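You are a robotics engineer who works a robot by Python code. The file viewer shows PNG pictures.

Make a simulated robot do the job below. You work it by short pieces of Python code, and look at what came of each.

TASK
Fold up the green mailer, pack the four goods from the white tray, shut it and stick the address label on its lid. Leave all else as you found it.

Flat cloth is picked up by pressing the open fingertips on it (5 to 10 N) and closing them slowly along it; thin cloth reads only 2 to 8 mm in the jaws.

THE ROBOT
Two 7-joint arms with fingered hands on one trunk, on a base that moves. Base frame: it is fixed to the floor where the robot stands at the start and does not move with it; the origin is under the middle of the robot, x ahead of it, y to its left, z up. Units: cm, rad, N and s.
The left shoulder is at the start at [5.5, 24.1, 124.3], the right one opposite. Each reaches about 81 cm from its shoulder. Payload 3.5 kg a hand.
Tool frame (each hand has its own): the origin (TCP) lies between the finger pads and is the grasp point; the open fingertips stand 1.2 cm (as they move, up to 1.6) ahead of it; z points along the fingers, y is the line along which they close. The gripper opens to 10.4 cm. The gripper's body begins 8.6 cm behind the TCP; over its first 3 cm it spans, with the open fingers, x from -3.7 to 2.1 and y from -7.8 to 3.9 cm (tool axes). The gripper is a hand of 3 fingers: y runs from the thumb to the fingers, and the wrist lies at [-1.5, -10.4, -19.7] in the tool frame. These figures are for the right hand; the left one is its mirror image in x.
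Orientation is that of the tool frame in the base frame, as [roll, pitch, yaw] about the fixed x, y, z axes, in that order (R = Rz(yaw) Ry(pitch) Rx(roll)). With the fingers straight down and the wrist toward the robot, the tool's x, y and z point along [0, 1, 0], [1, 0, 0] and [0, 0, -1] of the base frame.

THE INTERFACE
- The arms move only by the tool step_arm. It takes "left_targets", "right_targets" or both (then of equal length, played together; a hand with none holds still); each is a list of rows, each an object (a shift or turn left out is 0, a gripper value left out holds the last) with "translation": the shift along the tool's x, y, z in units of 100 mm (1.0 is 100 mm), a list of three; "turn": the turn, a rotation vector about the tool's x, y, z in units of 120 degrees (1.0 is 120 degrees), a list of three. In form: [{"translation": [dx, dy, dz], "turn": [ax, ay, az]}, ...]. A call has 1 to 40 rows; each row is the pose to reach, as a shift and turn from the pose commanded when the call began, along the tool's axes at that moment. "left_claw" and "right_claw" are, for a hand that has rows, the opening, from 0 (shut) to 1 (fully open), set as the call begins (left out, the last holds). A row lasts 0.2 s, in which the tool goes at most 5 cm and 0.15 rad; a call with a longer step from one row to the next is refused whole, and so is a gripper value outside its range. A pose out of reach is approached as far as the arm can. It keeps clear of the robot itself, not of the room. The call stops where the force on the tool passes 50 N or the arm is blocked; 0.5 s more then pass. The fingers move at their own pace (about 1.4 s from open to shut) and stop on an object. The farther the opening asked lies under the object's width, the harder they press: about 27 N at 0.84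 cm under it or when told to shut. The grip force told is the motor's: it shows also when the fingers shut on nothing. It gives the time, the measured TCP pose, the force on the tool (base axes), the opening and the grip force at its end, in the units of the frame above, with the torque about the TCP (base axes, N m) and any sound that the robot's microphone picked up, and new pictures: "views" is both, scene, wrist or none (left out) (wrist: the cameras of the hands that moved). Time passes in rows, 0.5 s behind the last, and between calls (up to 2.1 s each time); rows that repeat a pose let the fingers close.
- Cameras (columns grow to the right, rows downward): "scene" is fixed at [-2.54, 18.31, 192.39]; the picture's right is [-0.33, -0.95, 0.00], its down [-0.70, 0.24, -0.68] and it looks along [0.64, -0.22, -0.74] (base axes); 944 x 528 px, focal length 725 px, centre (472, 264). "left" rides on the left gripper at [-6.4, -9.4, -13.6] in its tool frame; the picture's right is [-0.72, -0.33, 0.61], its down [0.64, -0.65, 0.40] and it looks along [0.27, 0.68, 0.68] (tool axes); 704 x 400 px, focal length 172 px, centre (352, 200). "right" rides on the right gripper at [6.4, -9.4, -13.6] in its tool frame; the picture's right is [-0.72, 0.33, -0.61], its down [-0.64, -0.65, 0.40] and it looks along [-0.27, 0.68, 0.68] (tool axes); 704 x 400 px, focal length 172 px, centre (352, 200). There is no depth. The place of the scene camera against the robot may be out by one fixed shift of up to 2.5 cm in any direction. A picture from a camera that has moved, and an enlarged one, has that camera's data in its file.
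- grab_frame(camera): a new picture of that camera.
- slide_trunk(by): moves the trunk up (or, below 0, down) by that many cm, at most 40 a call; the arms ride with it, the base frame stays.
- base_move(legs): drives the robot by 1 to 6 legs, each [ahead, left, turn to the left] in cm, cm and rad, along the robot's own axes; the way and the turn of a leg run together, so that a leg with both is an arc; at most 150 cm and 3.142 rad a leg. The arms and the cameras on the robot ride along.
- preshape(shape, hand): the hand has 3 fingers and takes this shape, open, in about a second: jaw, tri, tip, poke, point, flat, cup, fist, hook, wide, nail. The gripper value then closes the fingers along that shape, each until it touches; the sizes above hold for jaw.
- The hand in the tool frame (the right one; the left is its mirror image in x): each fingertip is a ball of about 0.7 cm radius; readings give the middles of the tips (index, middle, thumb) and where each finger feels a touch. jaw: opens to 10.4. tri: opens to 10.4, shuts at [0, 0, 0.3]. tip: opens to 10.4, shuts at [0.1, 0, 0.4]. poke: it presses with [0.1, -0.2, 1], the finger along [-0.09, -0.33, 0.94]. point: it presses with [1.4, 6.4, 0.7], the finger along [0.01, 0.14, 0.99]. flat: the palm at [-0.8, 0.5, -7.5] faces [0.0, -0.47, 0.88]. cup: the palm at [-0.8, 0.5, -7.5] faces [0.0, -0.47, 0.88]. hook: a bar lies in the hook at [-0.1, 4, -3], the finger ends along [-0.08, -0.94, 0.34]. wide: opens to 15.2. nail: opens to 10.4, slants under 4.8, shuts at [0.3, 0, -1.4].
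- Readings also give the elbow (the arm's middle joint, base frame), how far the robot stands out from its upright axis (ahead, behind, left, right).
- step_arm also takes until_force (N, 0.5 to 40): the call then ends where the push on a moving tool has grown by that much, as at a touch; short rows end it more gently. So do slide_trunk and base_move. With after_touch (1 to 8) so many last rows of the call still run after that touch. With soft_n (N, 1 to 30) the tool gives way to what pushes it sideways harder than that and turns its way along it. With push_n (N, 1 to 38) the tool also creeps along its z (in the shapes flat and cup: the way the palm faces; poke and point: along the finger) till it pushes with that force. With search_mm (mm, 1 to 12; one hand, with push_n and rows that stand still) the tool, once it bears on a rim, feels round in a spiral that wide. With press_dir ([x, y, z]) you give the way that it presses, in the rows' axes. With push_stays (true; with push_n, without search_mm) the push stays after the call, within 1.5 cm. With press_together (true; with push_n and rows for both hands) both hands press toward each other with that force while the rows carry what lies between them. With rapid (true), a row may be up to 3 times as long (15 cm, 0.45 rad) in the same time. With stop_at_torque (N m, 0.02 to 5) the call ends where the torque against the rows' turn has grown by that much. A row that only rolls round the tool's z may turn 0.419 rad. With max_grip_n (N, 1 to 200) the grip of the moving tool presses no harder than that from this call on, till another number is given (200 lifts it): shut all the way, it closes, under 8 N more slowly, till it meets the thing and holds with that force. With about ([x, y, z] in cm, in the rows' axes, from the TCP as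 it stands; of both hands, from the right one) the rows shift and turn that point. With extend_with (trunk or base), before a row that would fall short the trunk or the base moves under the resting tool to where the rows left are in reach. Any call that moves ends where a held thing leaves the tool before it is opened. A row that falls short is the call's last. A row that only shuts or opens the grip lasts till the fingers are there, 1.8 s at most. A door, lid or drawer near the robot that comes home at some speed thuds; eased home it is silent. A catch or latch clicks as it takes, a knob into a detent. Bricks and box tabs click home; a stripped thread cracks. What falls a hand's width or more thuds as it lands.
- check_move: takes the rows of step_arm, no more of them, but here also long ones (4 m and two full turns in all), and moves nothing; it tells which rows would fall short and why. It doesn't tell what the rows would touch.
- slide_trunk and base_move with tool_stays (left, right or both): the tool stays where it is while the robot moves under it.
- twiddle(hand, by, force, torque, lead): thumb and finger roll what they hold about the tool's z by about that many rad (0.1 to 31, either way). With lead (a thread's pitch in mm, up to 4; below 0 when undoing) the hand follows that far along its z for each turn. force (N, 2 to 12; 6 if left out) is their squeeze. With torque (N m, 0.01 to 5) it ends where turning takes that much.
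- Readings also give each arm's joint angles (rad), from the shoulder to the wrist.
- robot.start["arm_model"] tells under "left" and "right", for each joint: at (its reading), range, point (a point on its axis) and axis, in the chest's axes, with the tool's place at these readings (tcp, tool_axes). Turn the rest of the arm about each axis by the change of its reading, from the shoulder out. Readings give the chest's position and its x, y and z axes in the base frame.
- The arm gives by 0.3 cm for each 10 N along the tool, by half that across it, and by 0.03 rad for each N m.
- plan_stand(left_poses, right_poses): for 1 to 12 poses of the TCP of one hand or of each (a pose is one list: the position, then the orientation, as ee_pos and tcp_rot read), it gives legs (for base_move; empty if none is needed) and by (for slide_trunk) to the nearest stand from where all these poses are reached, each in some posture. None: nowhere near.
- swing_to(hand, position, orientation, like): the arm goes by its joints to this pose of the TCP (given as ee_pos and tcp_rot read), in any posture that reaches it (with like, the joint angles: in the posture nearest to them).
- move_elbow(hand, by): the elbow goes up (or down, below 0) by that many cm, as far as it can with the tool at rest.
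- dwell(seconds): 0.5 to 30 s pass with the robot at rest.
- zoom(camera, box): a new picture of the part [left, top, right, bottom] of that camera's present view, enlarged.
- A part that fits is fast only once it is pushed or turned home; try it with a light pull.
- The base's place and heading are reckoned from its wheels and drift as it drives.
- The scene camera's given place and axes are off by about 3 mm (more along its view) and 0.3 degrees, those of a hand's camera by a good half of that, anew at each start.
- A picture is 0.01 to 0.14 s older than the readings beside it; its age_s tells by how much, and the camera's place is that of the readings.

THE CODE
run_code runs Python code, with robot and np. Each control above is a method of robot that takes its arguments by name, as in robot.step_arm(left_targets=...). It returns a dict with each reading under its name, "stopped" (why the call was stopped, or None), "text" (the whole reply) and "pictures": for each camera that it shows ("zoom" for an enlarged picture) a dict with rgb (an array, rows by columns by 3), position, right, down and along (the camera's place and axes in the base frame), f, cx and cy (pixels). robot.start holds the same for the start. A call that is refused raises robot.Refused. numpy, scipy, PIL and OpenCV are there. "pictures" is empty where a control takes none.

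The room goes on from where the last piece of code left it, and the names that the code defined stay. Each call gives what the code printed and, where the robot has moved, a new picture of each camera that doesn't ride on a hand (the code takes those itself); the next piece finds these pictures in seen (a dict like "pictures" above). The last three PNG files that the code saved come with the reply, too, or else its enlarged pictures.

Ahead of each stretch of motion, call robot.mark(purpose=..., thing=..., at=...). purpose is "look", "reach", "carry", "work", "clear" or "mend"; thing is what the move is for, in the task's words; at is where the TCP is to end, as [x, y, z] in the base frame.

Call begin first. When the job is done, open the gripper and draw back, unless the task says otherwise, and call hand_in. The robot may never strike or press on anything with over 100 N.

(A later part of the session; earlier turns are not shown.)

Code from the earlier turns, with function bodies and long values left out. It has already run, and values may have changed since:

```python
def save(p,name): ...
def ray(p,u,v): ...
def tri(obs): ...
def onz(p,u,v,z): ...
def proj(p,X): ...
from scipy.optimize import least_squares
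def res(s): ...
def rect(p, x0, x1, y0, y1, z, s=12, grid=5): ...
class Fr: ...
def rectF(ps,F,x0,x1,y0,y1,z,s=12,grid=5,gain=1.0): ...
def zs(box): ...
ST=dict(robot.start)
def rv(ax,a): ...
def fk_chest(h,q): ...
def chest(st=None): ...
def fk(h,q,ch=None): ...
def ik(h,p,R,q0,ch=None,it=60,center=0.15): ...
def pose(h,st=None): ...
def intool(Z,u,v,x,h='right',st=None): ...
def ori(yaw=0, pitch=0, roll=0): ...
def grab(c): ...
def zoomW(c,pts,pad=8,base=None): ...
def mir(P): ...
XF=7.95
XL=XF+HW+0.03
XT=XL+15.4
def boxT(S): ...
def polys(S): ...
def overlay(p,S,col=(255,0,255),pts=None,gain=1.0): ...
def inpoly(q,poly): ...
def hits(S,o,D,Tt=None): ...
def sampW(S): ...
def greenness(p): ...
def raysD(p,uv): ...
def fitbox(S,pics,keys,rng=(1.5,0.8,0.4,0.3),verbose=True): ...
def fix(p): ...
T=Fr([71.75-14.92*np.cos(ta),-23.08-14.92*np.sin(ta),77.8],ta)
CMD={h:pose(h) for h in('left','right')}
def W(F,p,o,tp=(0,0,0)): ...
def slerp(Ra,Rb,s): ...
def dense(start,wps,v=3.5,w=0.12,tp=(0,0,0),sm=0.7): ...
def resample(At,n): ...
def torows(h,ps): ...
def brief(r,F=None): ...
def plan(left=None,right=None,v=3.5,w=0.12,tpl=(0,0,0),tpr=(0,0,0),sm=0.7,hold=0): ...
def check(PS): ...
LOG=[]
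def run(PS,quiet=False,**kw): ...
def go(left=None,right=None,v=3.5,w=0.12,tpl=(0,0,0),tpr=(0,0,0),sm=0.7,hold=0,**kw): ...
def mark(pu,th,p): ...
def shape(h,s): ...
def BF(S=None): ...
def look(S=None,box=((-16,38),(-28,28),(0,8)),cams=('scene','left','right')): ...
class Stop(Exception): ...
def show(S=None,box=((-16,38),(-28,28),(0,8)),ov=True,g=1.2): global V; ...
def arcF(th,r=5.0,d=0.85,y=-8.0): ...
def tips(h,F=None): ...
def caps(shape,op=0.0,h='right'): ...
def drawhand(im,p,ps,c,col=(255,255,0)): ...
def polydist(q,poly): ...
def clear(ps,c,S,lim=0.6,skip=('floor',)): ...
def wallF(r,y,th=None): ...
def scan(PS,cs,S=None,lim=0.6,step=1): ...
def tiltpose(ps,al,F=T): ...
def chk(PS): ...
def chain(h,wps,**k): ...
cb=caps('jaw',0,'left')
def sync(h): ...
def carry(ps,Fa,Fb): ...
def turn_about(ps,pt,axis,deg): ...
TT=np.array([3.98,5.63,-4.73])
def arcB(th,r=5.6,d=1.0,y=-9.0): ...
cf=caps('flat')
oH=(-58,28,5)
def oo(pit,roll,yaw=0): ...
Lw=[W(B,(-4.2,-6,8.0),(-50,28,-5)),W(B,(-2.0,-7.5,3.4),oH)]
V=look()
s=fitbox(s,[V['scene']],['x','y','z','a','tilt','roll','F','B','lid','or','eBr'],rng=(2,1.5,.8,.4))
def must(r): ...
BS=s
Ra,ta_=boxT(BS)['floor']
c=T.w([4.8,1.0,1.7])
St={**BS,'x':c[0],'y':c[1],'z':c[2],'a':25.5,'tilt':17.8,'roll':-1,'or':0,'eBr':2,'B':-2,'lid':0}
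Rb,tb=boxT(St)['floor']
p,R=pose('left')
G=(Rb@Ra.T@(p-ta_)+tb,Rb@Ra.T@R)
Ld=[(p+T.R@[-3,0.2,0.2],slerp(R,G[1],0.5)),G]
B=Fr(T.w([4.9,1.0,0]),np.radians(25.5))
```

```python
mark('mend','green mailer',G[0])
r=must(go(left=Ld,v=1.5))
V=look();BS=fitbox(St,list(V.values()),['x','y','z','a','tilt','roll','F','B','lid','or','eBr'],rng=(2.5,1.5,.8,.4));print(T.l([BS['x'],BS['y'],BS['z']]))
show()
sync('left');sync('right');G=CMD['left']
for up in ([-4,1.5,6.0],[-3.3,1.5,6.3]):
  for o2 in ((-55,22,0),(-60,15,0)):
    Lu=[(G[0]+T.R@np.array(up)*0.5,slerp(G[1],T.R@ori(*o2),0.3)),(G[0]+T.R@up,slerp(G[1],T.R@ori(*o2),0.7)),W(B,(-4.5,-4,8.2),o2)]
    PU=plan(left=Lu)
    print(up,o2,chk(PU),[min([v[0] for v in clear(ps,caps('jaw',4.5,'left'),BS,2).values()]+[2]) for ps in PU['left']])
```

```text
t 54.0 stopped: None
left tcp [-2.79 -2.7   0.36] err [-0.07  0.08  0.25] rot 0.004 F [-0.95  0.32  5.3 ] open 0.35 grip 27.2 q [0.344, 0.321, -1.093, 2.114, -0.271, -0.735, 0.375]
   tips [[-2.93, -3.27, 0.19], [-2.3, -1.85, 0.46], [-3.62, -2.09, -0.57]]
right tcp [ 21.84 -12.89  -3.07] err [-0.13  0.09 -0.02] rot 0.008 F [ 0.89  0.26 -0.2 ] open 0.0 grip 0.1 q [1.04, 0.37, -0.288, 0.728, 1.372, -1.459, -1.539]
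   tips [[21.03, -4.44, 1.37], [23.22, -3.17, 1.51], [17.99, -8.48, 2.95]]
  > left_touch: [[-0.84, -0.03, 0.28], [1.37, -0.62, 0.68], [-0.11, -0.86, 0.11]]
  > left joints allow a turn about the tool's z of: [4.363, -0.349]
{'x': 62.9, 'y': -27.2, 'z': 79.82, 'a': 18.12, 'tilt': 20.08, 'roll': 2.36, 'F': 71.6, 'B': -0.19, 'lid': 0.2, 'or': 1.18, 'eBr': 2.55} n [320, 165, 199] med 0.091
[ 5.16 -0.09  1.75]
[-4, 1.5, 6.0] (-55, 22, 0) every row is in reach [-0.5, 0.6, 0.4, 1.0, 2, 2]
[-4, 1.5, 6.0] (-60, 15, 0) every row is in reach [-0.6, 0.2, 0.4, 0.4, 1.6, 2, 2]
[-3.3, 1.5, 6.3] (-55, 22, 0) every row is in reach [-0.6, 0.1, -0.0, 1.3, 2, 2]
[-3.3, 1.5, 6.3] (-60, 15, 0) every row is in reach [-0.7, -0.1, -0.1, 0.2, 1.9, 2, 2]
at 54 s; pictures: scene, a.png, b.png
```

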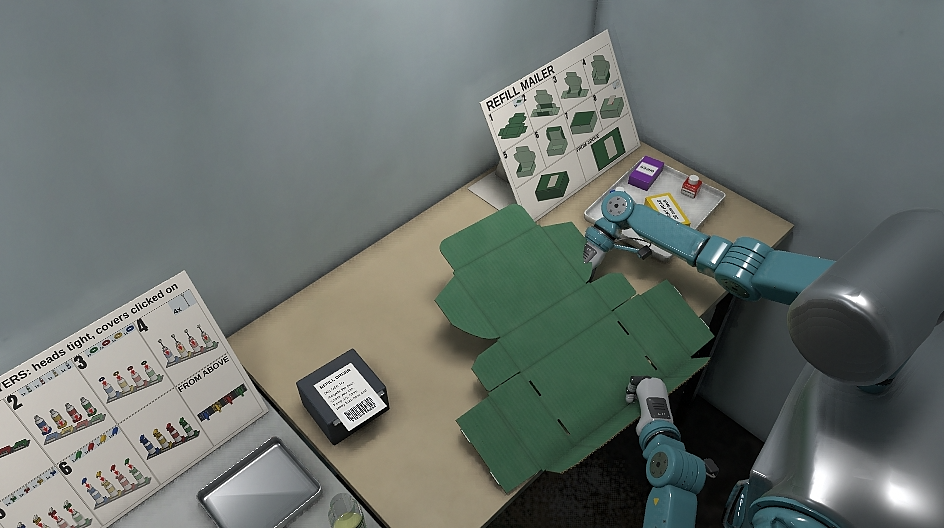

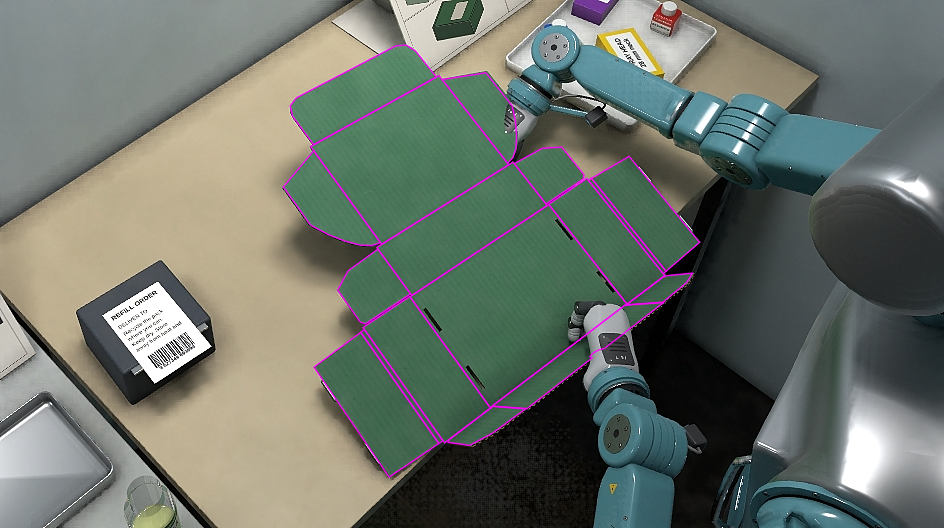

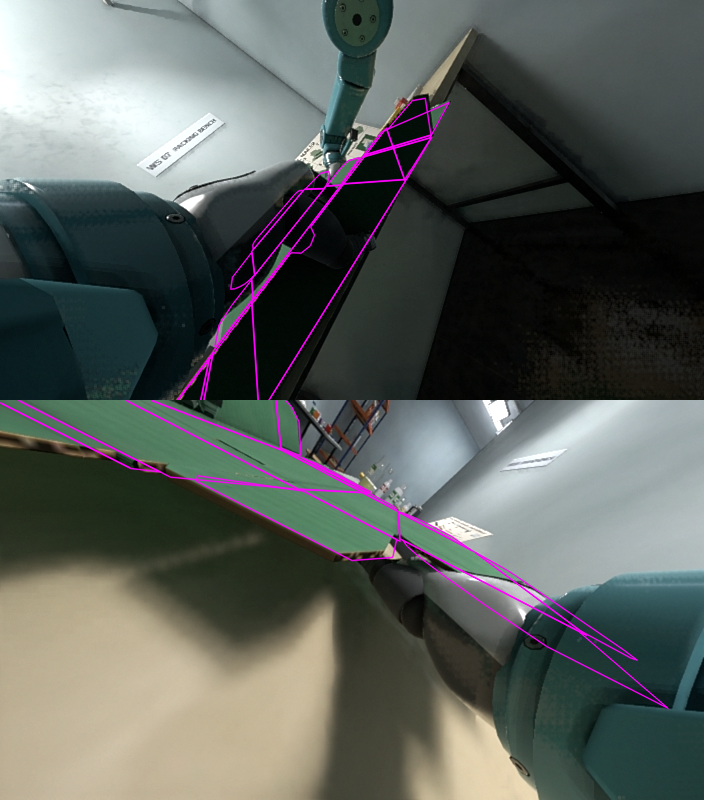

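```python
B=Fr(T.w([5.2,-0.1,0]),np.radians(18.1))
up=[-4,1.5,6.0];o2=(-50,22,0)
Lu=[(G[0]+T.R@[-0.3,0.1,0.6],G[1],0.5),(G[0]+T.R@np.array(up)*0.5,slerp(G[1],B.R@ori(*o2),0.3)),(G[0]+T.R@up,slerp(G[1],B.R@ori(*o2),0.7)),W(B,(-4.5,-5,8.2),o2)]
PU=plan(left=Lu,v=2.5);print(chk(PU))
mark('reach','green mailer',B.w([-2.0,-7.5,1.5]))
r=must(run(PU,left_claw=0.42))
V=look();BS=fitbox(BS,list(V.values()),['x','y','z','a','tilt','roll','F','B','lid','or','eBr'],rng=(2.5,1.5,.8,.4));print(T.l([BS['x'],BS['y'],BS['z']]))
show()
```

```text
every row is in reach
t 56.3 stopped: None
left tcp [ 0.05 -4.54  8.07] err [-0.13  0.03 -0.13] rot 0.005 F [-0.66 -0.25 -0.1 ] open 4.45 grip 0.2 q [0.857, 0.271, -1.065, 2.072, 0.586, -1.047, 0.225]
   tips [[1.13, -7.26, 8.78], [2.55, -6.38, 8.76], [-1.47, -2.31, 6.71]]
right tcp [ 21.86 -12.89  -3.07] err [0.01 0.   0.  ] rot 0.005 F [ 0.98  0.22 -0.3 ] open 0.0 grip 0.0 q [1.044, 0.368, -0.29, 0.721, 1.37, -1.459, -1.539]
   tips [[21.06, -4.44, 1.37], [23.25, -3.16, 1.51], [18.02, -8.48, 2.96]]
  > left joints allow a turn about the tool's z of: [3.665, -1.047]
{'x': 66.19, 'y': -27.12, 'z': 78.71, 'a': 21.05, 'tilt': -2.6, 'roll': -3.56, 'F': 42.49, 'B': 77.39, 'lid': -52.71, 'or': 26.12, 'eBr': 3.49} n [86, 57, 82] med 0.144
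[ 8.18 -1.38  0.64]
at 56 s; pictures: scene, a.png, b.png
```

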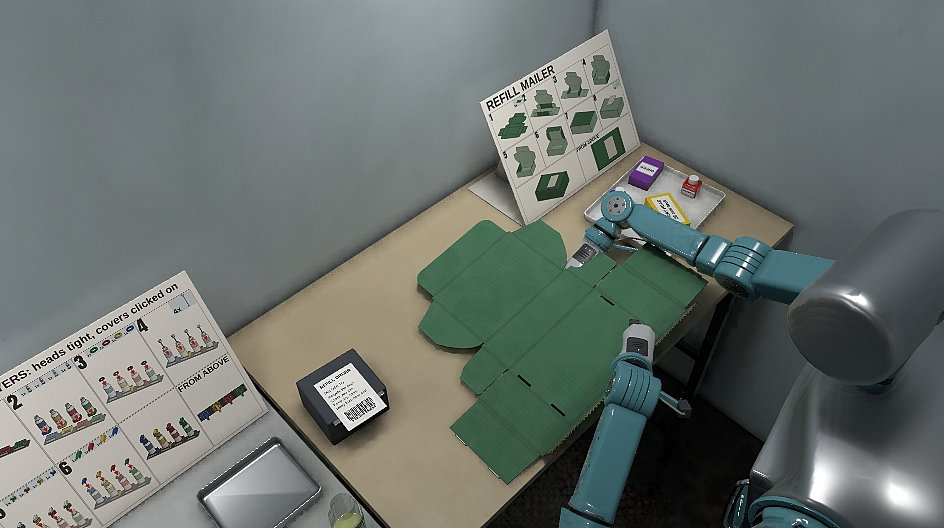

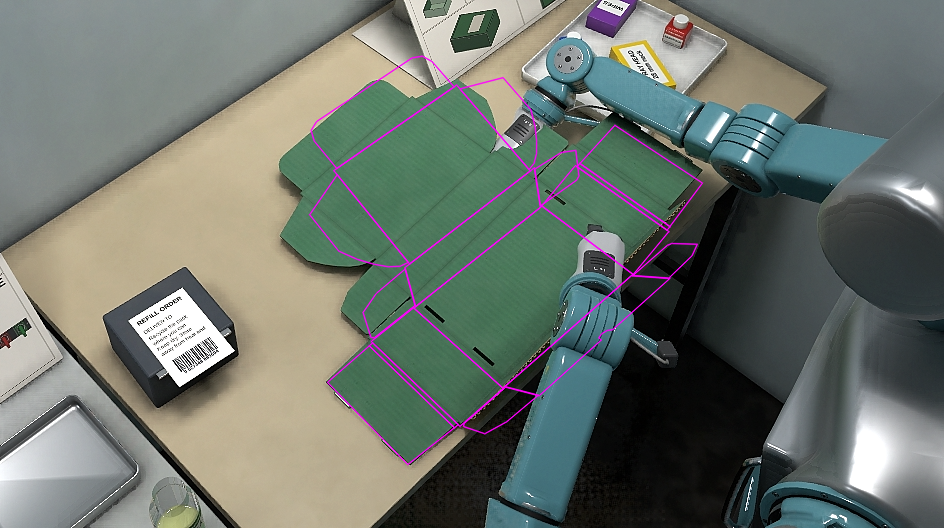

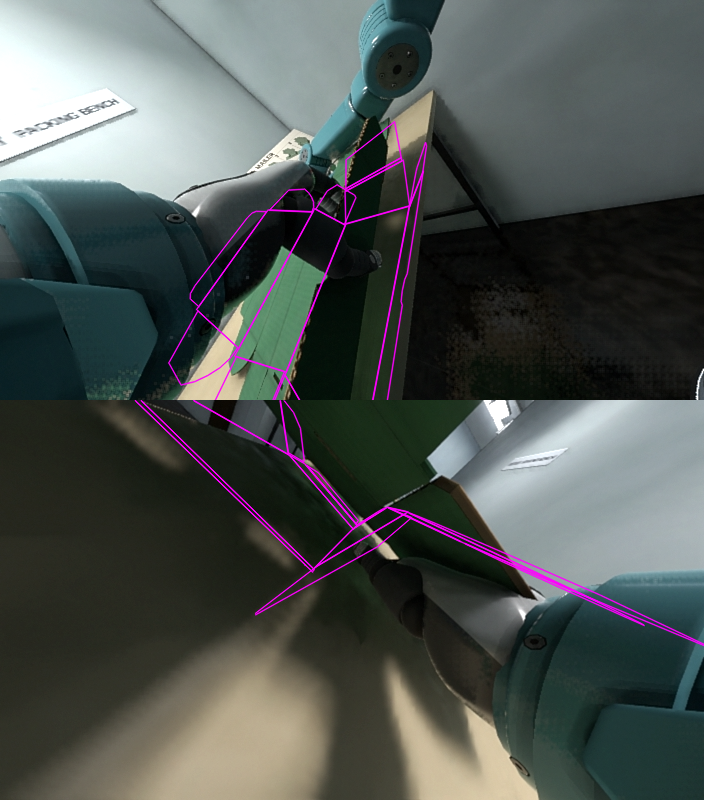

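```python
def fitpts(S,obs,keys):
    # obs: (picture,panel,(x,y),(u,v))
    x0=np.array([S.get(k,0) for k in keys],float)
    def res(x):
        Tt=boxT({**S,**dict(zip(keys,x))})
        return np.concatenate([proj(p,Tt[n][0]@[*xy,0]+Tt[n][1])-uv for p,n,xy,uv in obs]+[(x-x0)*0.02])
    o=least_squares(res,x0);S={**S,**dict(zip(keys,map(float,o.x)))};print({k:round(S[k],1) for k in keys},'max px',abs(o.fun).max().round(1));return S
p=V['scene']
obs=[(p,'il',(7.33,27.2),(327,382)),(p,'il',(-7.33,27.2),(411,464)),(p,'floor',(4.2,11.45),(435,314)),(p,'floor',(-4.2,11.45),(484,356)),(p,'floor',(4.2,-11.45),(555,198)),(p,'dl',(XL+12.5,17.35),(281,236)),(p,'lid',(XT,11),(302,193)),(p,'lid',(XT,-11),(410,96)),(p,'dr',(XL+12.5,-17.35),(459,79)),(p,'eBl',(XF+5.4,19.3),(342,313)),(p,'lid',(XL,11),(376,260)),(p,'ir',(-7.33,-27.2),(701,170))]
c=T.w([9,0,5]);s=dict(x=c[0],y=c[1],z=c[2],a=20,tilt=0,roll=-12,F=70)
s=fitpts(s,obs,['x','y','z','a','tilt','roll','B','lid'])
s=fitbox(s,list(V.values()),['x','y','z','a','tilt','roll','F','B','lid','or','ol','eBr','tuck'],rng=(1.5,.8,.4));print(T.l([s['x'],s['y'],s['z']]))
P=polys(s)
for n in('floor','F','ir','il','tuck'): print(n,T.l(P[n]).round(1).tolist())
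save(overlay(V['scene'],s),'a.png');save(np.vstack([overlay(V['left'],s,gain=1.6),overlay(V['right'],s,gain=1.6)]),'b.png')
Z=robot.zoom(camera='left',box=[230,140,420,310])['pictures']['zoom'];save(np.clip(Z['rgb']*2.2,0,255).astype(np.uint8),'c.png')
print(ST['text'])
```

```text
{'x': 66.8, 'y': -26.5, 'z': 82.1, 'a': 23.0, 'tilt': -0.7, 'roll': -11.7, 'B': -1.8, 'lid': 4.7} max px 2.5
{'x': 66.29, 'y': -26.32, 'z': 82.68, 'a': 23.04, 'tilt': 0.0, 'roll': -11.42, 'F': 70.62, 'B': -0.15, 'lid': -0.99, 'or': 0.34, 'ol': 2.74, 'eBr': 3.35, 'tuck': 4.54} n [324, 145, 89] med 0.074
[ 8.61 -0.69  4.61]
floor [[0.4, -12.4, 7.0], [16.3, -12.7, 7.0], [16.8, 11.0, 2.2], [1.0, 11.4, 2.2]]
F [[0.4, -12.1, 6.9], [0.9, 11.1, 2.3], [-1.4, 12.5, 8.9], [-1.7, 1.9, 11.1], [-1.4, 1.5, 10.4], [-1.4, 0.7, 10.3], [-1.5, 0.0, 10.7], [-1.7, -0.1, 11.5], [-2.0, -10.7, 13.6]]
ir [[0.5, -20.1, 8.6], [15.8, -20.5, 8.6], [15.3, -27.5, 10.1], [0.6, -27.1, 10.1]]
il [[1.4, 19.2, 1.0], [16.8, 18.8, 1.0], [16.6, 25.9, -0.1], [1.9, 26.3, -0.1]]
tuck [[38.9, -11.8, 6.4], [39.4, 8.8, 2.2], [44.1, 8.7, 2.5], [45.5, 8.1, 2.7], [46.1, 6.7, 3.0], [45.7, -9.9, 6.4], [45.0, -11.3, 6.6], [43.6, -11.9, 6.6]]
t: 56.3
left_ee_pos: [60.09, -33.37, 86.14]
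left_tcp_rot: [2.762, 0.002, 1.012]
left_wrist_force: [-0.5, -0.5, -0.1]
left_ft_torque: [-0.03, -0.01, -0.04]
left_opening: 4.45
left_grasp_force: 0.2
left_shape: jaw
left_fingertips: [[-0.6, 2.92, 0.4], [1.07, 2.97, 0.44], [-0.03, -3.01, 0.26]]
left_joint angles: [0.857, 0.271, -1.065, 2.072, 0.586, -1.047, 0.225]
left_elbow: [27.07, -6.49, 89.4]
right_ee_pos: [83.4, -31.94, 75.0]
right_tcp_rot: [2.877, 0.002, -2.756]
right_wrist_force: [0.8, 0.6, -0.3]
right_ft_torque: [0.03, 0.06, 0.01]
right_opening: 0.0
right_grasp_force: 0.0
right_shape: flat
right_fingertips: [[1.14, 9.28, -2.09], [-1.0, 10.63, -1.86], [4.0, 5.68, -4.72]]
right_joint angles: [1.044, 0.368, -0.29, 0.721, 1.37, -1.459, -1.539]
right_elbow: [65.23, -57.44, 95.13]
left joints allow a turn about the tool's z of: [3.665, -1.047]
trunk travel left (down, up): [-21.9, 53.5]
robot x, y, heading: [19.67, -46.68, 0.586]
stands out: [65.1, 24.0, 36.5, 43.6]
chest position: [25.75, -43.01, 112.46]
chest axes: [[0.8153, 0.5429, -0.2015], [-0.5542, 0.8324, 0.0], [0.1677, 0.1117, 0.9795]]
at 56 s; pictures: a.png, b.png, c.png
```

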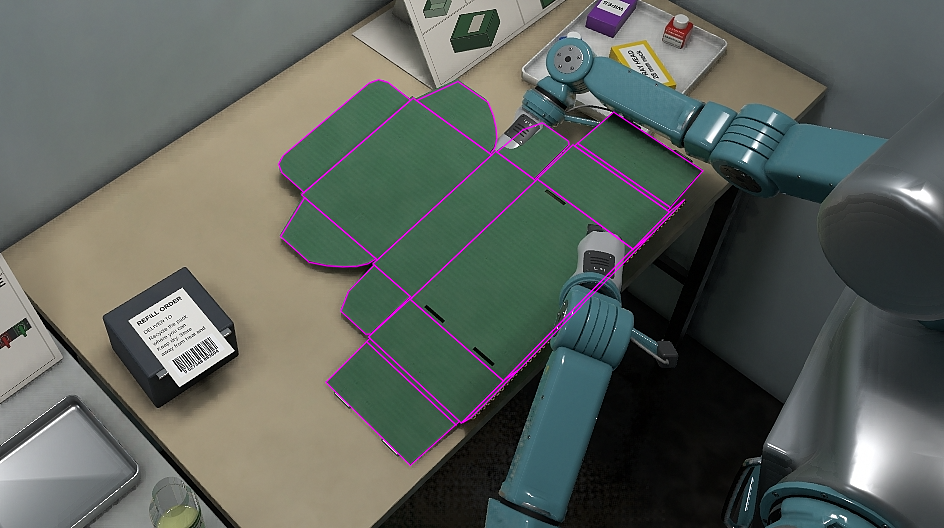

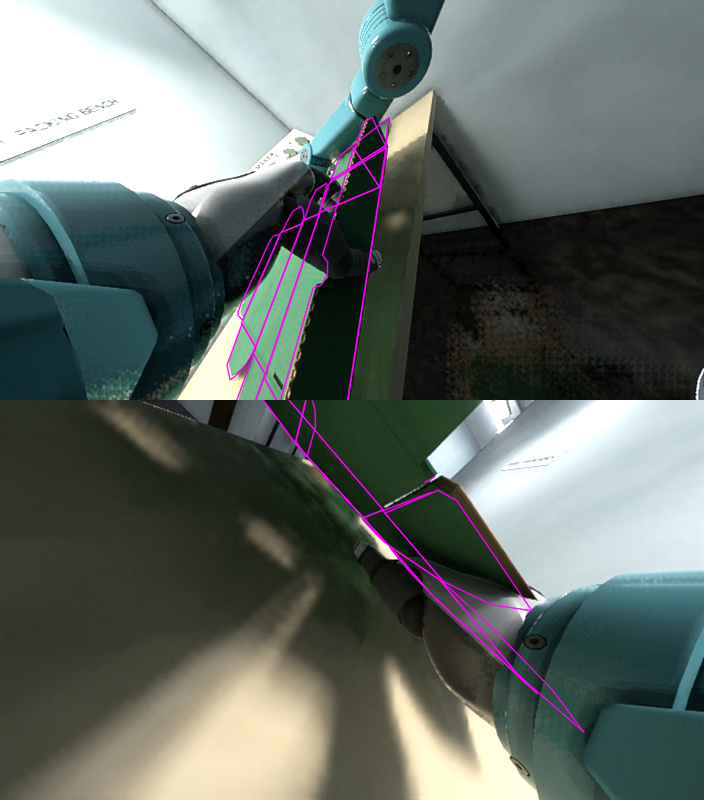

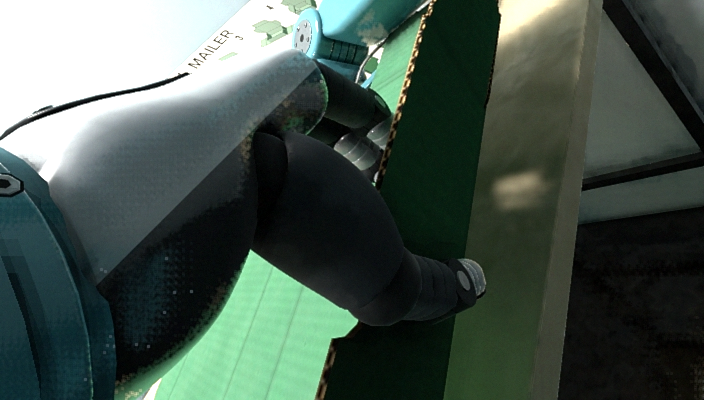

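```python
BS=s;sync('left');sync('right')
print('cam',T.l(grab('right')['position']))
print(clear(pose('right'),cf,BS,1.5),clear(pose('left'),caps('jaw',4.45,'left'),BS,1.5,skip=()))
p,R=CMD['left']
for op in (8,10):
    for dx in (0,-2,-3,-4,-5): print(op,dx,clear((p+T.R@[dx,0,0.5],R),caps('jaw',op,'left'),BS,1.5,skip=()))
print(chk(plan(left=[(p+T.R@[-8,0,0],R)])))
pr,Rr=CMD['right'];tt=pr+Rr@TT
print(chk(plan(right=[turn_about((pr+T.R@[0.3,-1,0],Rr),tt,[0,0,1],4)])))
```

```text
cam [ 15.05 -25.25   7.69]
{'B': (0.6, 1), 'lid': (0.9, 0), 'eBr': (-0.8, 1), 'dr': (0.7, 0), 'ir': (-0.6, 4), 'table': (0.6, 9)} {'F': (-0.8, 10)}
8 0 {'F': (-0.5, 10)}
8 -2 {'F': (-0.1, 6)}
8 -3 {'F': (-0.9, 6)}
8 -4 {'F': (-0.5, 9)}
8 -5 {'F': (-0.5, 9)}
10 0 {'F': (-0.4, 10)}
10 -2 {'F': (0.1, 6)}
10 -3 {'F': (-0.8, 6), 'eFr': (1.1, 7)}
10 -4 {'F': (-0.3, 7), 'eFr': (1.1, 7)}
10 -5 {'F': (-0.8, 9)}
left hand would fall short: row 3, 4 (row 3: the arm would meet the robot's body; short by 0.8 cm and 0.0 rad; the last pose is in reach with the trun
every row is in reach
at 56 s; pictures: scene
```

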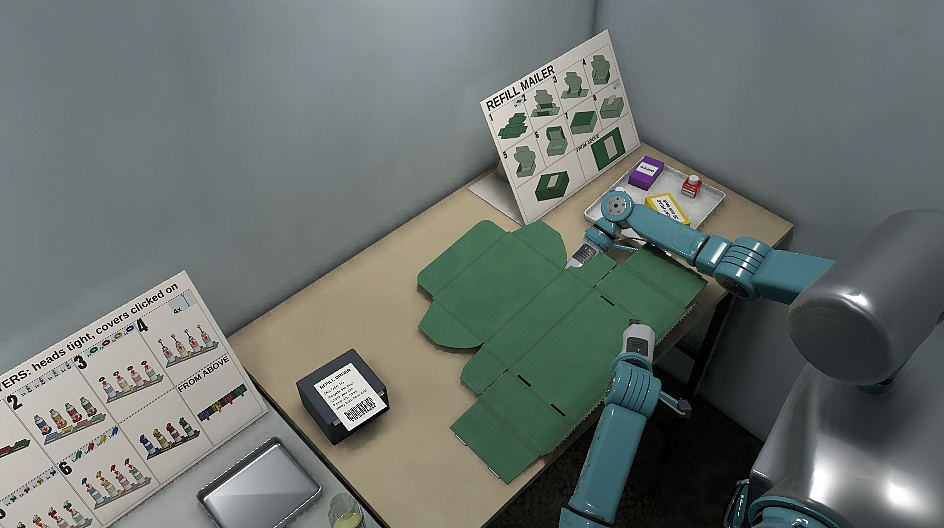

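```python
PS=plan(left=[(p+T.R@[-0.6,0,0.3],R,0.25),(p+T.R@[-5.8,0,0.5],R)],right=[turn_about((pr+T.R@[0.2,0,0],Rr),tt,[0,0,1],3)],v=1.2)
print(chk(PS))
mark('mend','green mailer',PS['left'][-1][0])
r=must(run(PS,left_claw=0.85))
show(ov=False)
```

```text
every row is in reach
t 59.1 stopped: None
left tcp [-5.72 -4.5   8.65] err [0.03 0.04 0.08] rot 0.006 F [0.16 0.59 0.  ] open 8.75 grip 0.0 q [0.766, 0.291, -1.105, 2.276, 0.449, -1.168, 0.321]
   tips [[-3.51, -8.9, 10.19], [-2.05, -7.97, 10.16], [-8.36, -0.61, 6.45]]
right tcp [ 22.19 -12.65  -2.85] err [-0.1   0.02  0.22] rot 0.006 F [-0.54  0.02  0.1 ] open 0.0 grip 0.0 q [1.127, 0.339, -0.307, 0.564, 1.367, -1.485, -1.641]
   tips [[20.97, -4.26, 1.61], [23.1, -2.88, 1.75], [18.14, -8.44, 3.19]]
  > left joints allow a turn about the tool's z of: [4.189, 0.0]
  > right joints allow a turn about the tool's z of: [3.491, 0.0]
at 59 s; pictures: scene, a.png, b.png
```

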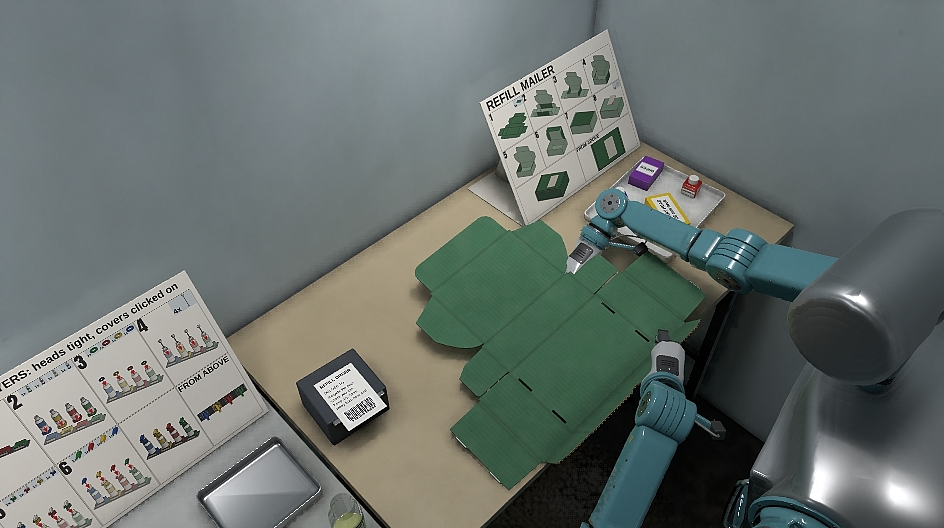

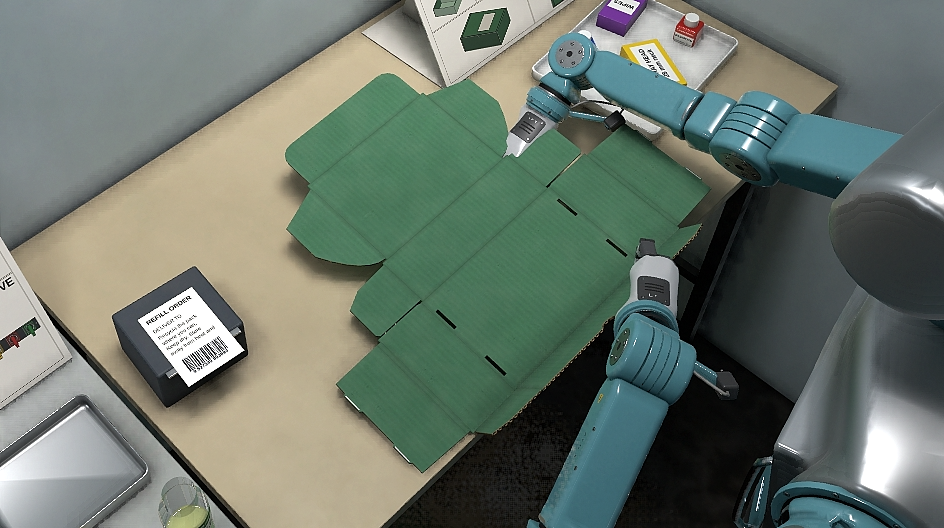

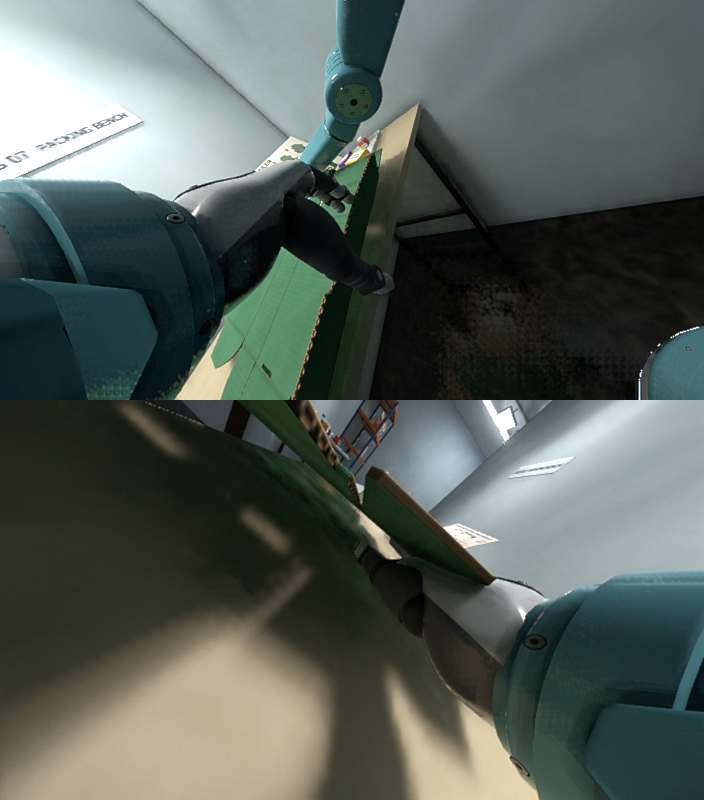

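```python
p=V['scene']
obs=[(p,'il',(7.33,27.2),(337,384)),(p,'il',(-7.33,27.2),(423,472)),(p,'floor',(4.2,11.45),(446,319)),(p,'floor',(-4.2,11.45),(495,366)),(p,'floor',(4.2,-11.45),(568,207)),(p,'floor',(-4.2,-11.45),(617,248)),(p,'dl',(XL+12.5,17.35),(287,229)),(p,'lid',(XT,11),(309,187)),(p,'dr',(XL+12.5,-17.35),(469,80)),(p,'eBl',(XF+5.4,19.3),(351,310)),(p,'lid',(XL,11),(385,260)),(p,'ir',(-7.33,-27.2),(711,187))]
s=fitpts(BS,obs,['x','y','z','a','tilt','roll','B','lid'])
s=fitbox(s,list(V.values()),['x','y','z','a','tilt','roll','F','B','lid','or','ol','eBr','tuck'],rng=(1.5,.8,.4));print(T.l([s['x'],s['y'],s['z']]))
P=polys(s)
for n in('floor','F','ir','il','eBr'): print(n,T.l(P[n]).round(1).tolist())
BS=s
print(clear(pose('right'),cf,BS,1.5),clear(pose('left'),caps('jaw',8.75,'left'),BS,2.5,skip=()))
save(overlay(V['scene'],s),'a.png');save(np.vstack([overlay(V['left'],s,gain=1.6),overlay(V['right'],s,gain=1.6)]),'b.png')
```

```text
{'x': 65.6, 'y': -26.3, 'z': 81.6, 'a': 24.1, 'tilt': 5.7, 'roll': -8.1, 'B': 1.5, 'lid': -2.0} max px 2.6
{'x': 65.62, 'y': -26.27, 'z': 81.45, 'a': 24.13, 'tilt': 6.57, 'roll': -8.37, 'F': 64.57, 'B': 0.6, 'lid': -1.39, 'or': 0.9, 'ol': 3.28, 'eBr': 5.43, 'tuck': 1.18} n [320, 125, 69] med 0.051
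[ 8.02 -0.37  3.38]
floor [[-0.1, -12.3, 4.2], [15.6, -12.4, 6.0], [16.2, 11.6, 2.5], [0.4, 11.6, 0.7]]
F [[-0.1, -12.0, 4.2], [0.4, 11.3, 0.8], [-3.4, 12.3, 6.8], [-3.7, 1.7, 8.4], [-3.3, 1.3, 7.8], [-3.1, 0.5, 7.6], [-3.3, -0.2, 8.0], [-3.7, -0.4, 8.7], [-4.0, -11.0, 10.2]]
ir [[-0.1, -20.1, 5.5], [15.2, -20.2, 7.3], [14.7, -27.3, 8.4], [0.1, -27.2, 6.7]]
il [[0.8, 19.5, 0.1], [16.0, 19.4, 1.8], [15.8, 26.6, 1.1], [1.2, 26.7, -0.5]]
eBr [[15.9, -12.1, 6.0], [15.7, -18.9, 7.7], [16.1, -19.4, 7.9], [20.8, -19.4, 8.4], [22.1, -16.9, 8.0], [22.6, -12.1, 6.9]]
{'B': (0.4, 1), 'lid': (0.7, 0), 'eBr': (-0.7, 1), 'dr': (0.2, 0), 'ir': (-0.7, 4), 'table': (0.8, 9)} {'F': (-0.4, 7), 'eFr': (1.4, 7)}
at 59 s; pictures: a.png, b.png
```

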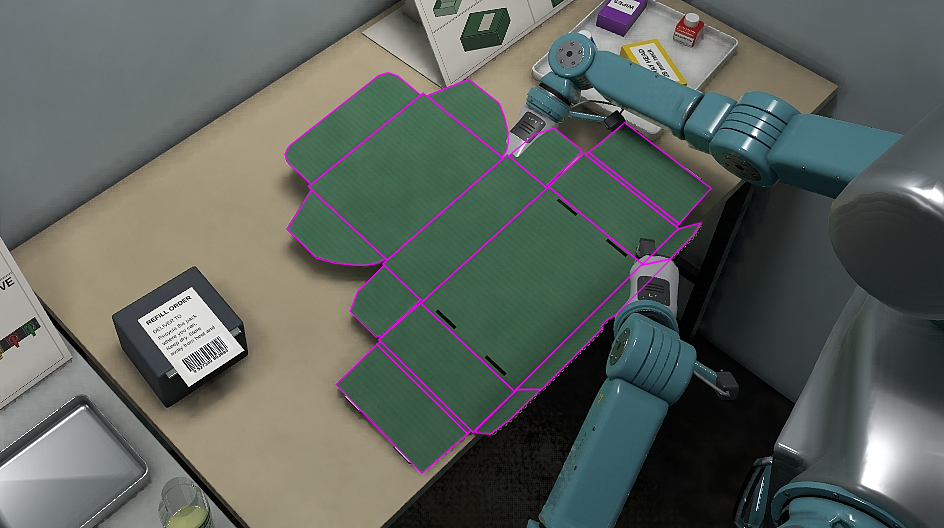

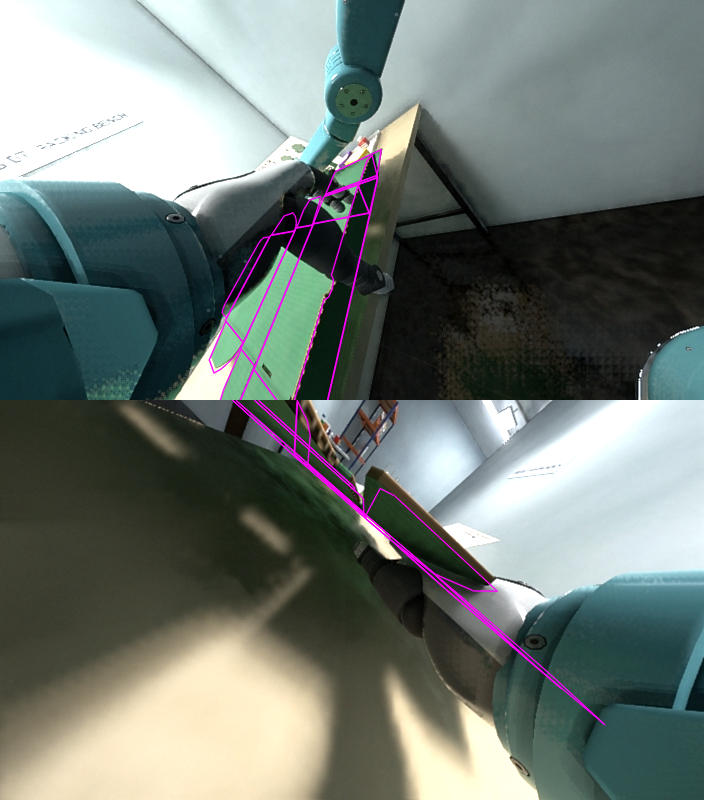

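```python
sync('left');p,R=CMD['left']
L1=[(p+T.R@[0.3,0,3.8],R)]
PS=plan(left=L1,v=2.5);print(chk(PS))
oH=(-58,25,3)
L2=[W(T,(0,-5.5,12.3),(-57,23,0)),W(T,(3.6,-6.5,9),oH),W(T,(3.8,-7,6.0),oH)]
print(chk(chain('left',L1+L2)))
CM=CMD['left'];CMD['left']=L1[-1];P2=plan(left=L2);CMD['left']=CM
scan(P2,{'left':caps('jaw',3,'left')},lim=1.0)
print(clear(L1[-1],caps('jaw',8.7,'left'),BS,3),clear(L1[-1],caps('jaw',4,'left'),BS,3),clear(L2[-1],cb,BS,3,skip=()))
```

```text
every row is in reach
every row is in reach
{} {'F': (2.6, 7)} {'floor': (0.7, 12), 'F': (2.8, 11)}
at 59 s; pictures: scene
```

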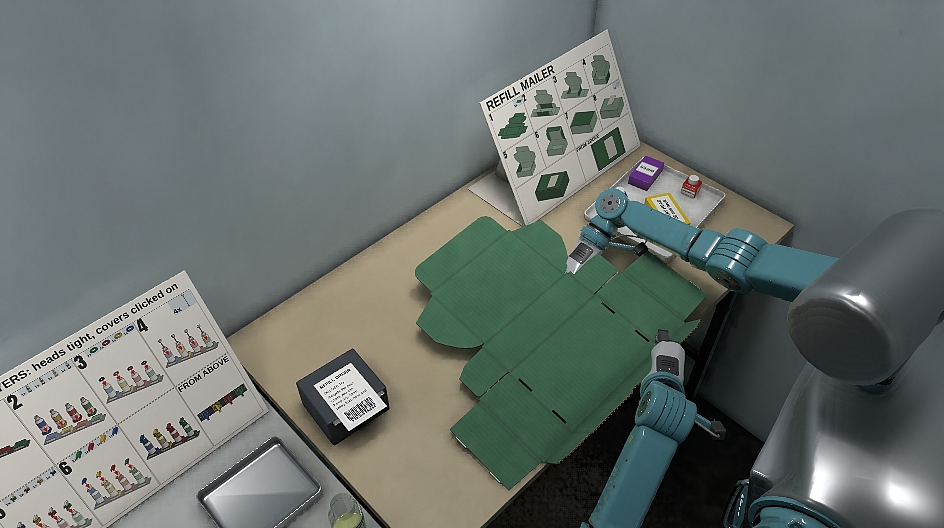

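```python
mark('reach','green mailer',L2[-1][0])
r=must(run(PS,quiet=True))
r=must(go(left=L2,left_claw=0.0,v=2.2))
V=look();BS=fitbox(BS,list(V.values()),['x','y','z','a','tilt','roll','F','B','lid','or','eBr'],rng=(2.5,1.5,.8,.4));print(T.l([BS['x'],BS['y'],BS['z']]))
show()
```

```text
t 62.2 stopped: None
left tcp [ 3.91 -7.14  5.9 ] err [ 0.11 -0.14 -0.1 ] rot 0.013 F [-0.68  0.2   0.1 ] open 5.21 grip 0.0 q [0.864, 0.192, -1.08, 1.861, 0.597, -0.883, 0.077]
   tips [[4.91, -10.11, 6.84], [6.06, -8.43, 6.47], [1.99, -3.91, 3.74]]
right tcp [ 22.18 -12.66  -2.87] err [-0.1   0.01  0.2 ] rot 0.005 F [ 0.28 -0.35 -1.1 ] open 0.0 grip 0.1 q [1.127, 0.339, -0.307, 0.564, 1.367, -1.485, -1.641]
   tips [[20.98, -4.27, 1.59], [23.11, -2.89, 1.73], [18.15, -8.45, 3.18]]
  > left_touch: [[-1.15, 2.75, 0.63], -, [0.59, -3.35, -6.71]]
  > left joints allow a turn about the tool's z of: [3.316, -0.873]
{'x': 65.86, 'y': -25.54, 'z': 80.65, 'a': 23.18, 'tilt': 8.6, 'roll': -14.15, 'F': 248.2, 'B': -21.41, 'lid': 30.66, 'or': -2.9, 'eBr': -5.65} n [87, 67, 80] med 0.163
[8.54 0.2  2.58]
at 62 s; pictures: scene, a.png, b.png
```

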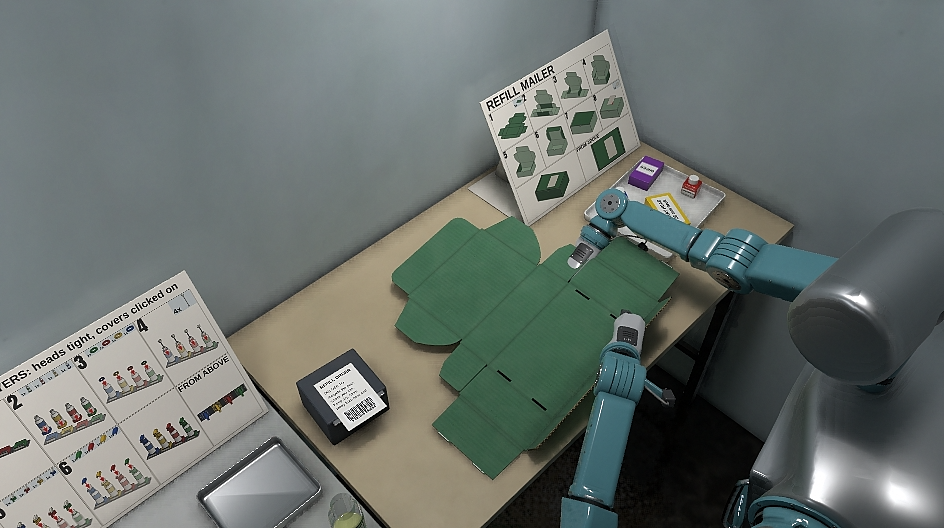

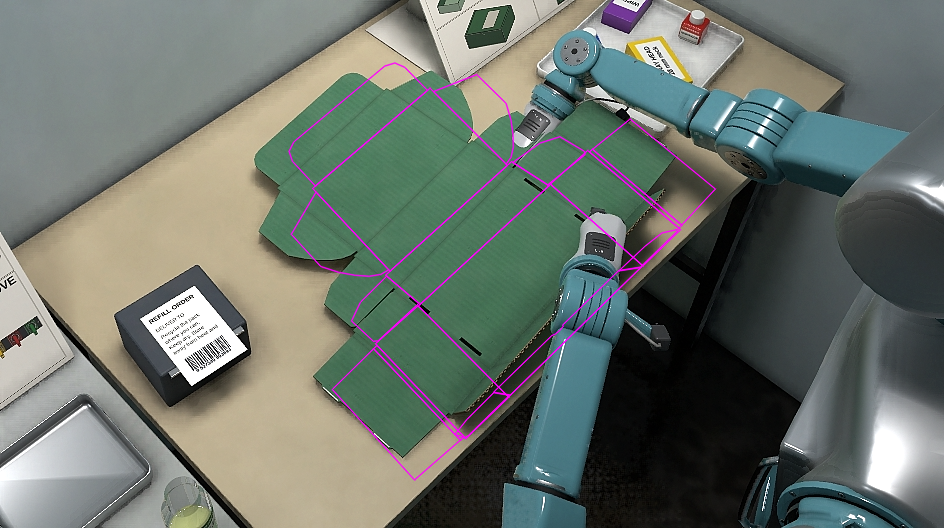

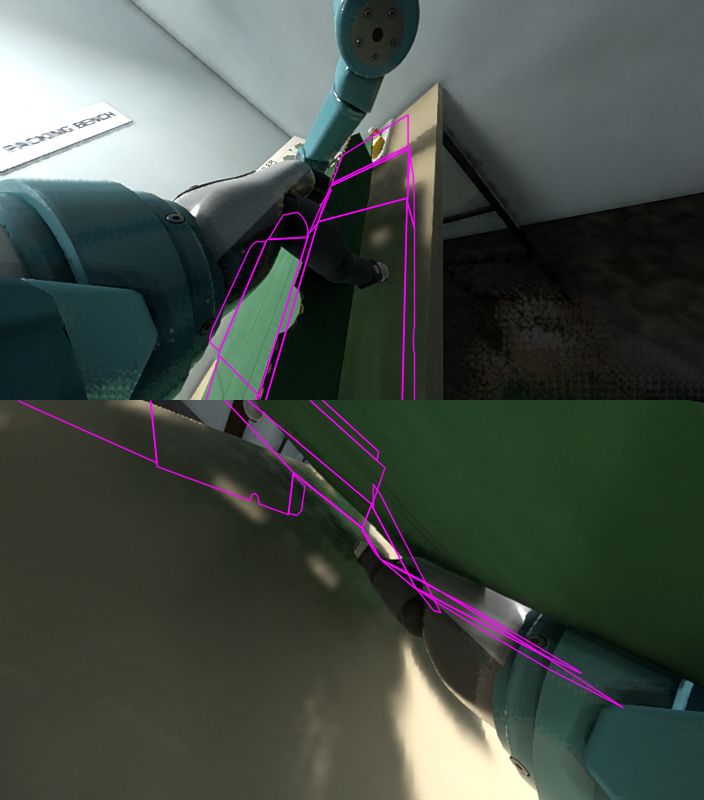

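```python
p=V['scene']
obs=[(p,'il',(7.33,27.2),(313,377)),(p,'il',(-7.33,27.2),(404,457)),(p,'floor',(4.2,11.45),(420,305)),(p,'floor',(-4.2,11.45),(470,346)),(p,'floor',(4.2,-11.45),(533,185)),(p,'dl',(XL+12.5,17.35),(259,230)),(p,'lid',(XT,11),(278,186)),(p,'dr',(XL+12.5,-17.35),(431,70)),(p,'eBl',(XF+5.4,19.3),(324,303)),(p,'lid',(XL,11),(357,254)),(p,'ir',(-7.33,-27.2),(675,152))]
c=T.w([11,0,4]);s=dict(x=c[0],y=c[1],z=c[2],a=26,tilt=0,roll=-10,F=70)
s=fitpts(s,obs,['x','y','z','a','tilt','roll','B','lid'])
s=fitbox(s,list(V.values()),['x','y','z','a','tilt','roll','F','B','lid','or','ol','eBr','tuck'],rng=(1.5,.8,.4));print(T.l([s['x'],s['y'],s['z']]))
P=polys(s)
for n in('floor','F','ir','il','eBr','tuck'): print(n,T.l(P[n]).round(1).tolist())
BS=s
pl,Rl=pose('left');print('F in tool',((P['F']-pl)@Rl).round(1).tolist());print(ST['left_fingertips'])
save(overlay(V['scene'],s),'a.png')
Z=robot.zoom(camera='left',box=[230,140,420,330])['pictures']['zoom'];save(np.vstack([np.clip(Z['rgb']*2.6,0,255).astype(np.uint8),overlay(Z,s,gain=2.6)]),'b.png')
save(zs([580,290,690,390]),'c.png')
```

```text
{'x': 69.7, 'y': -23.3, 'z': 82.1, 'a': 26.9, 'tilt': 1.3, 'roll': -10.0, 'B': -1.6, 'lid': 3.6} max px 1.8
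{'x': 69.34, 'y': -23.25, 'z': 82.29, 'a': 27.21, 'tilt': 4.13, 'roll': -9.77, 'F': 68.98, 'B': -4.1, 'lid': -1.04, 'or': 1.05, 'ol': 1.88, 'eBr': 2.0, 'tuck': 5.08} n [311, 102, 116] med 0.072
[12.66  0.84  4.22]
floor [[5.2, -11.5, 5.7], [21.0, -10.7, 6.8], [20.2, 13.1, 2.7], [4.3, 12.4, 1.6]]
F [[5.2, -11.2, 5.6], [4.3, 12.1, 1.6], [1.2, 13.1, 8.1], [1.6, 2.5, 9.9], [1.9, 2.1, 9.3], [2.1, 1.3, 9.1], [2.0, 0.6, 9.5], [1.7, 0.4, 10.3], [2.0, -10.2, 12.1]]
ir [[5.7, -19.2, 7.2], [21.0, -18.5, 8.3], [20.9, -25.5, 9.6], [6.3, -26.3, 8.6]]
il [[4.3, 20.2, 0.5], [19.6, 21.0, 1.6], [19.0, 28.1, 0.6], [4.4, 27.4, -0.4]]
eBr [[21.2, -10.4, 6.8], [21.5, -17.3, 8.2], [22.0, -17.7, 8.3], [26.7, -17.5, 8.3], [27.9, -15.0, 7.8], [28.0, -10.1, 6.8]]
tuck [[43.6, -8.4, 6.3], [42.8, 12.3, 2.8], [47.5, 12.6, 3.1], [48.9, 12.0, 3.3], [49.6, 10.7, 3.6], [50.2, -6.1, 6.5], [49.6, -7.5, 6.7], [48.3, -8.1, 6.7]]
F in tool [[-1.1, 3.6, 1.9], [10.2, -16.7, -2.4], [8.4, -16.2, -9.4], [3.2, -7.0, -7.4], [3.3, -6.7, -6.7], [3.0, -6.1, -6.2], [2.6, -5.5, -6.4], [2.2, -5.1, -7.0], [-2.9, 4.1, -5.1]]
[[-0.65, 3.18, 0.39], [1.19, 2.24, 0.46], [-0.04, -4.32, 0.4]]
at 62 s; pictures: a.png, b.png, c.png
```

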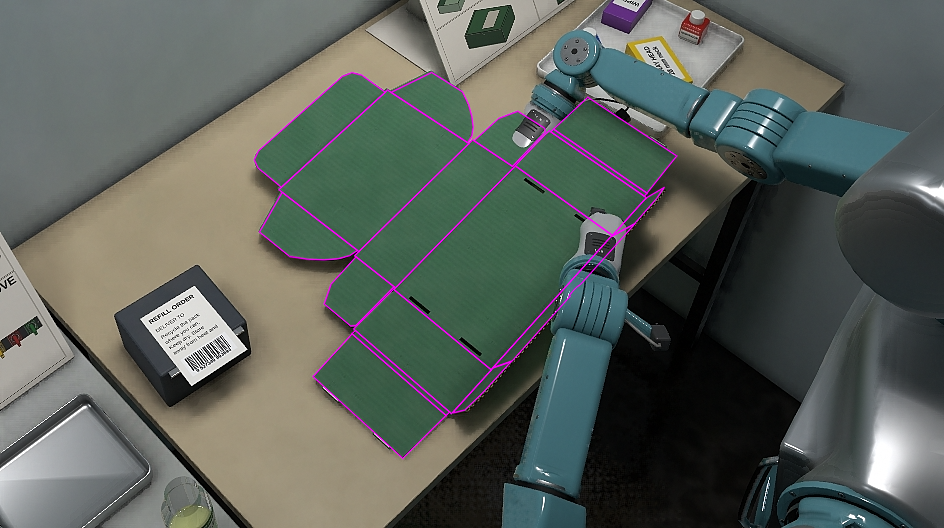

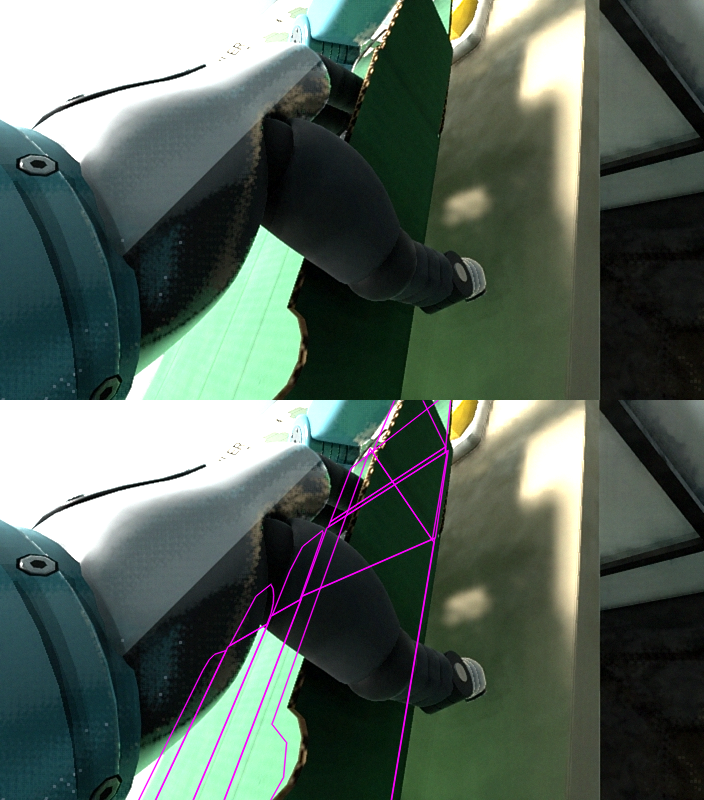

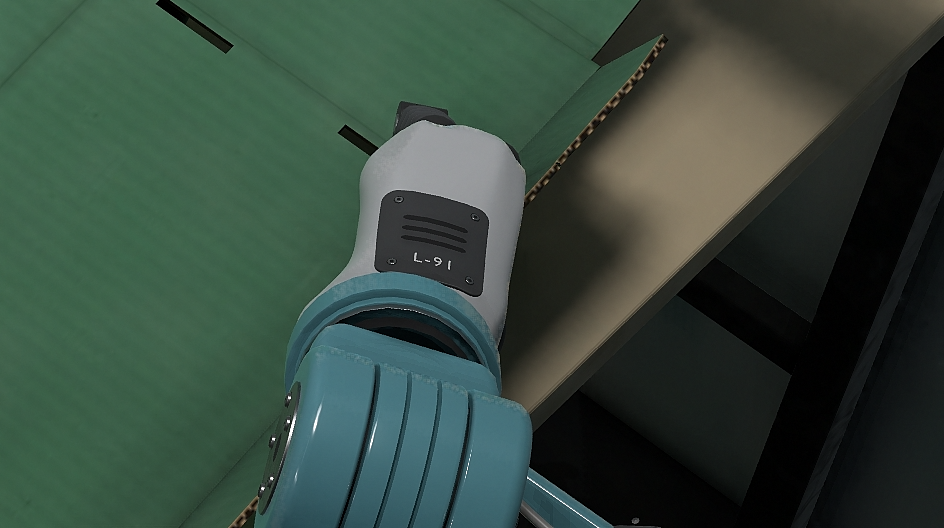

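```python
sync('left');p,R=CMD['left']
L1=[(p+T.R@[-0.2,0,0.8],R,0.6),(p+T.R@[-2.2,0.8,11.6],R)]
PS=plan(left=L1,v=3);print(chk(PS))
mark('mend','green mailer',L1[-1][0])
r=must(run(PS,left_claw=0.65))
V=look();s=dict(BS);s.update(tilt=0,z=BS['z']+0.4)
BS=fitbox(s,[V['scene']],['x','y','z','a','tilt','roll','F','B','lid'],rng=(2.5,1.5,.8,.4));print(T.l([BS['x'],BS['y'],BS['z']]))
print(clear(pose('left'),caps('jaw',6.7,'left'),BS,5))
show()
```

```text
every row is in reach
t 64.2 stopped: None
left tcp [ 1.7  -6.23 17.63] err [-0.01  0.12  0.13] rot 0.013 F [-0.16  0.62 -0.2 ] open 6.63 grip 0.0 q [1.038, 0.15, -0.963, 2.084, 0.693, -1.211, 0.236]
   tips [[3.22, -9.9, 18.96], [4.55, -8.9, 18.97], [-0.09, -3.01, 15.67]]
right tcp [ 22.19 -12.65  -2.84] err [-0.1   0.02  0.23] rot 0.005 F [-0.33 -0.73 -0.4 ] open 0.0 grip 0.1 q [1.127, 0.337, -0.309, 0.564, 1.365, -1.485, -1.641]
   tips [[20.98, -4.26, 1.62], [23.11, -2.88, 1.76], [18.14, -8.44, 3.2]]
  > left joints allow a turn about the tool's z of: [3.491, -1.222]
{'x': 69.16, 'y': -23.19, 'z': 82.63, 'a': 26.62, 'tilt': -0.19, 'roll': -11.06, 'F': 69.07, 'B': 0.08, 'lid': -4.43} n [301] med 0.054
[12.51  0.97  4.56]
{'F': (3.2, 12), 'eFr': (4.7, 7)}
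at 64 s; pictures: scene, a.png, b.png
```

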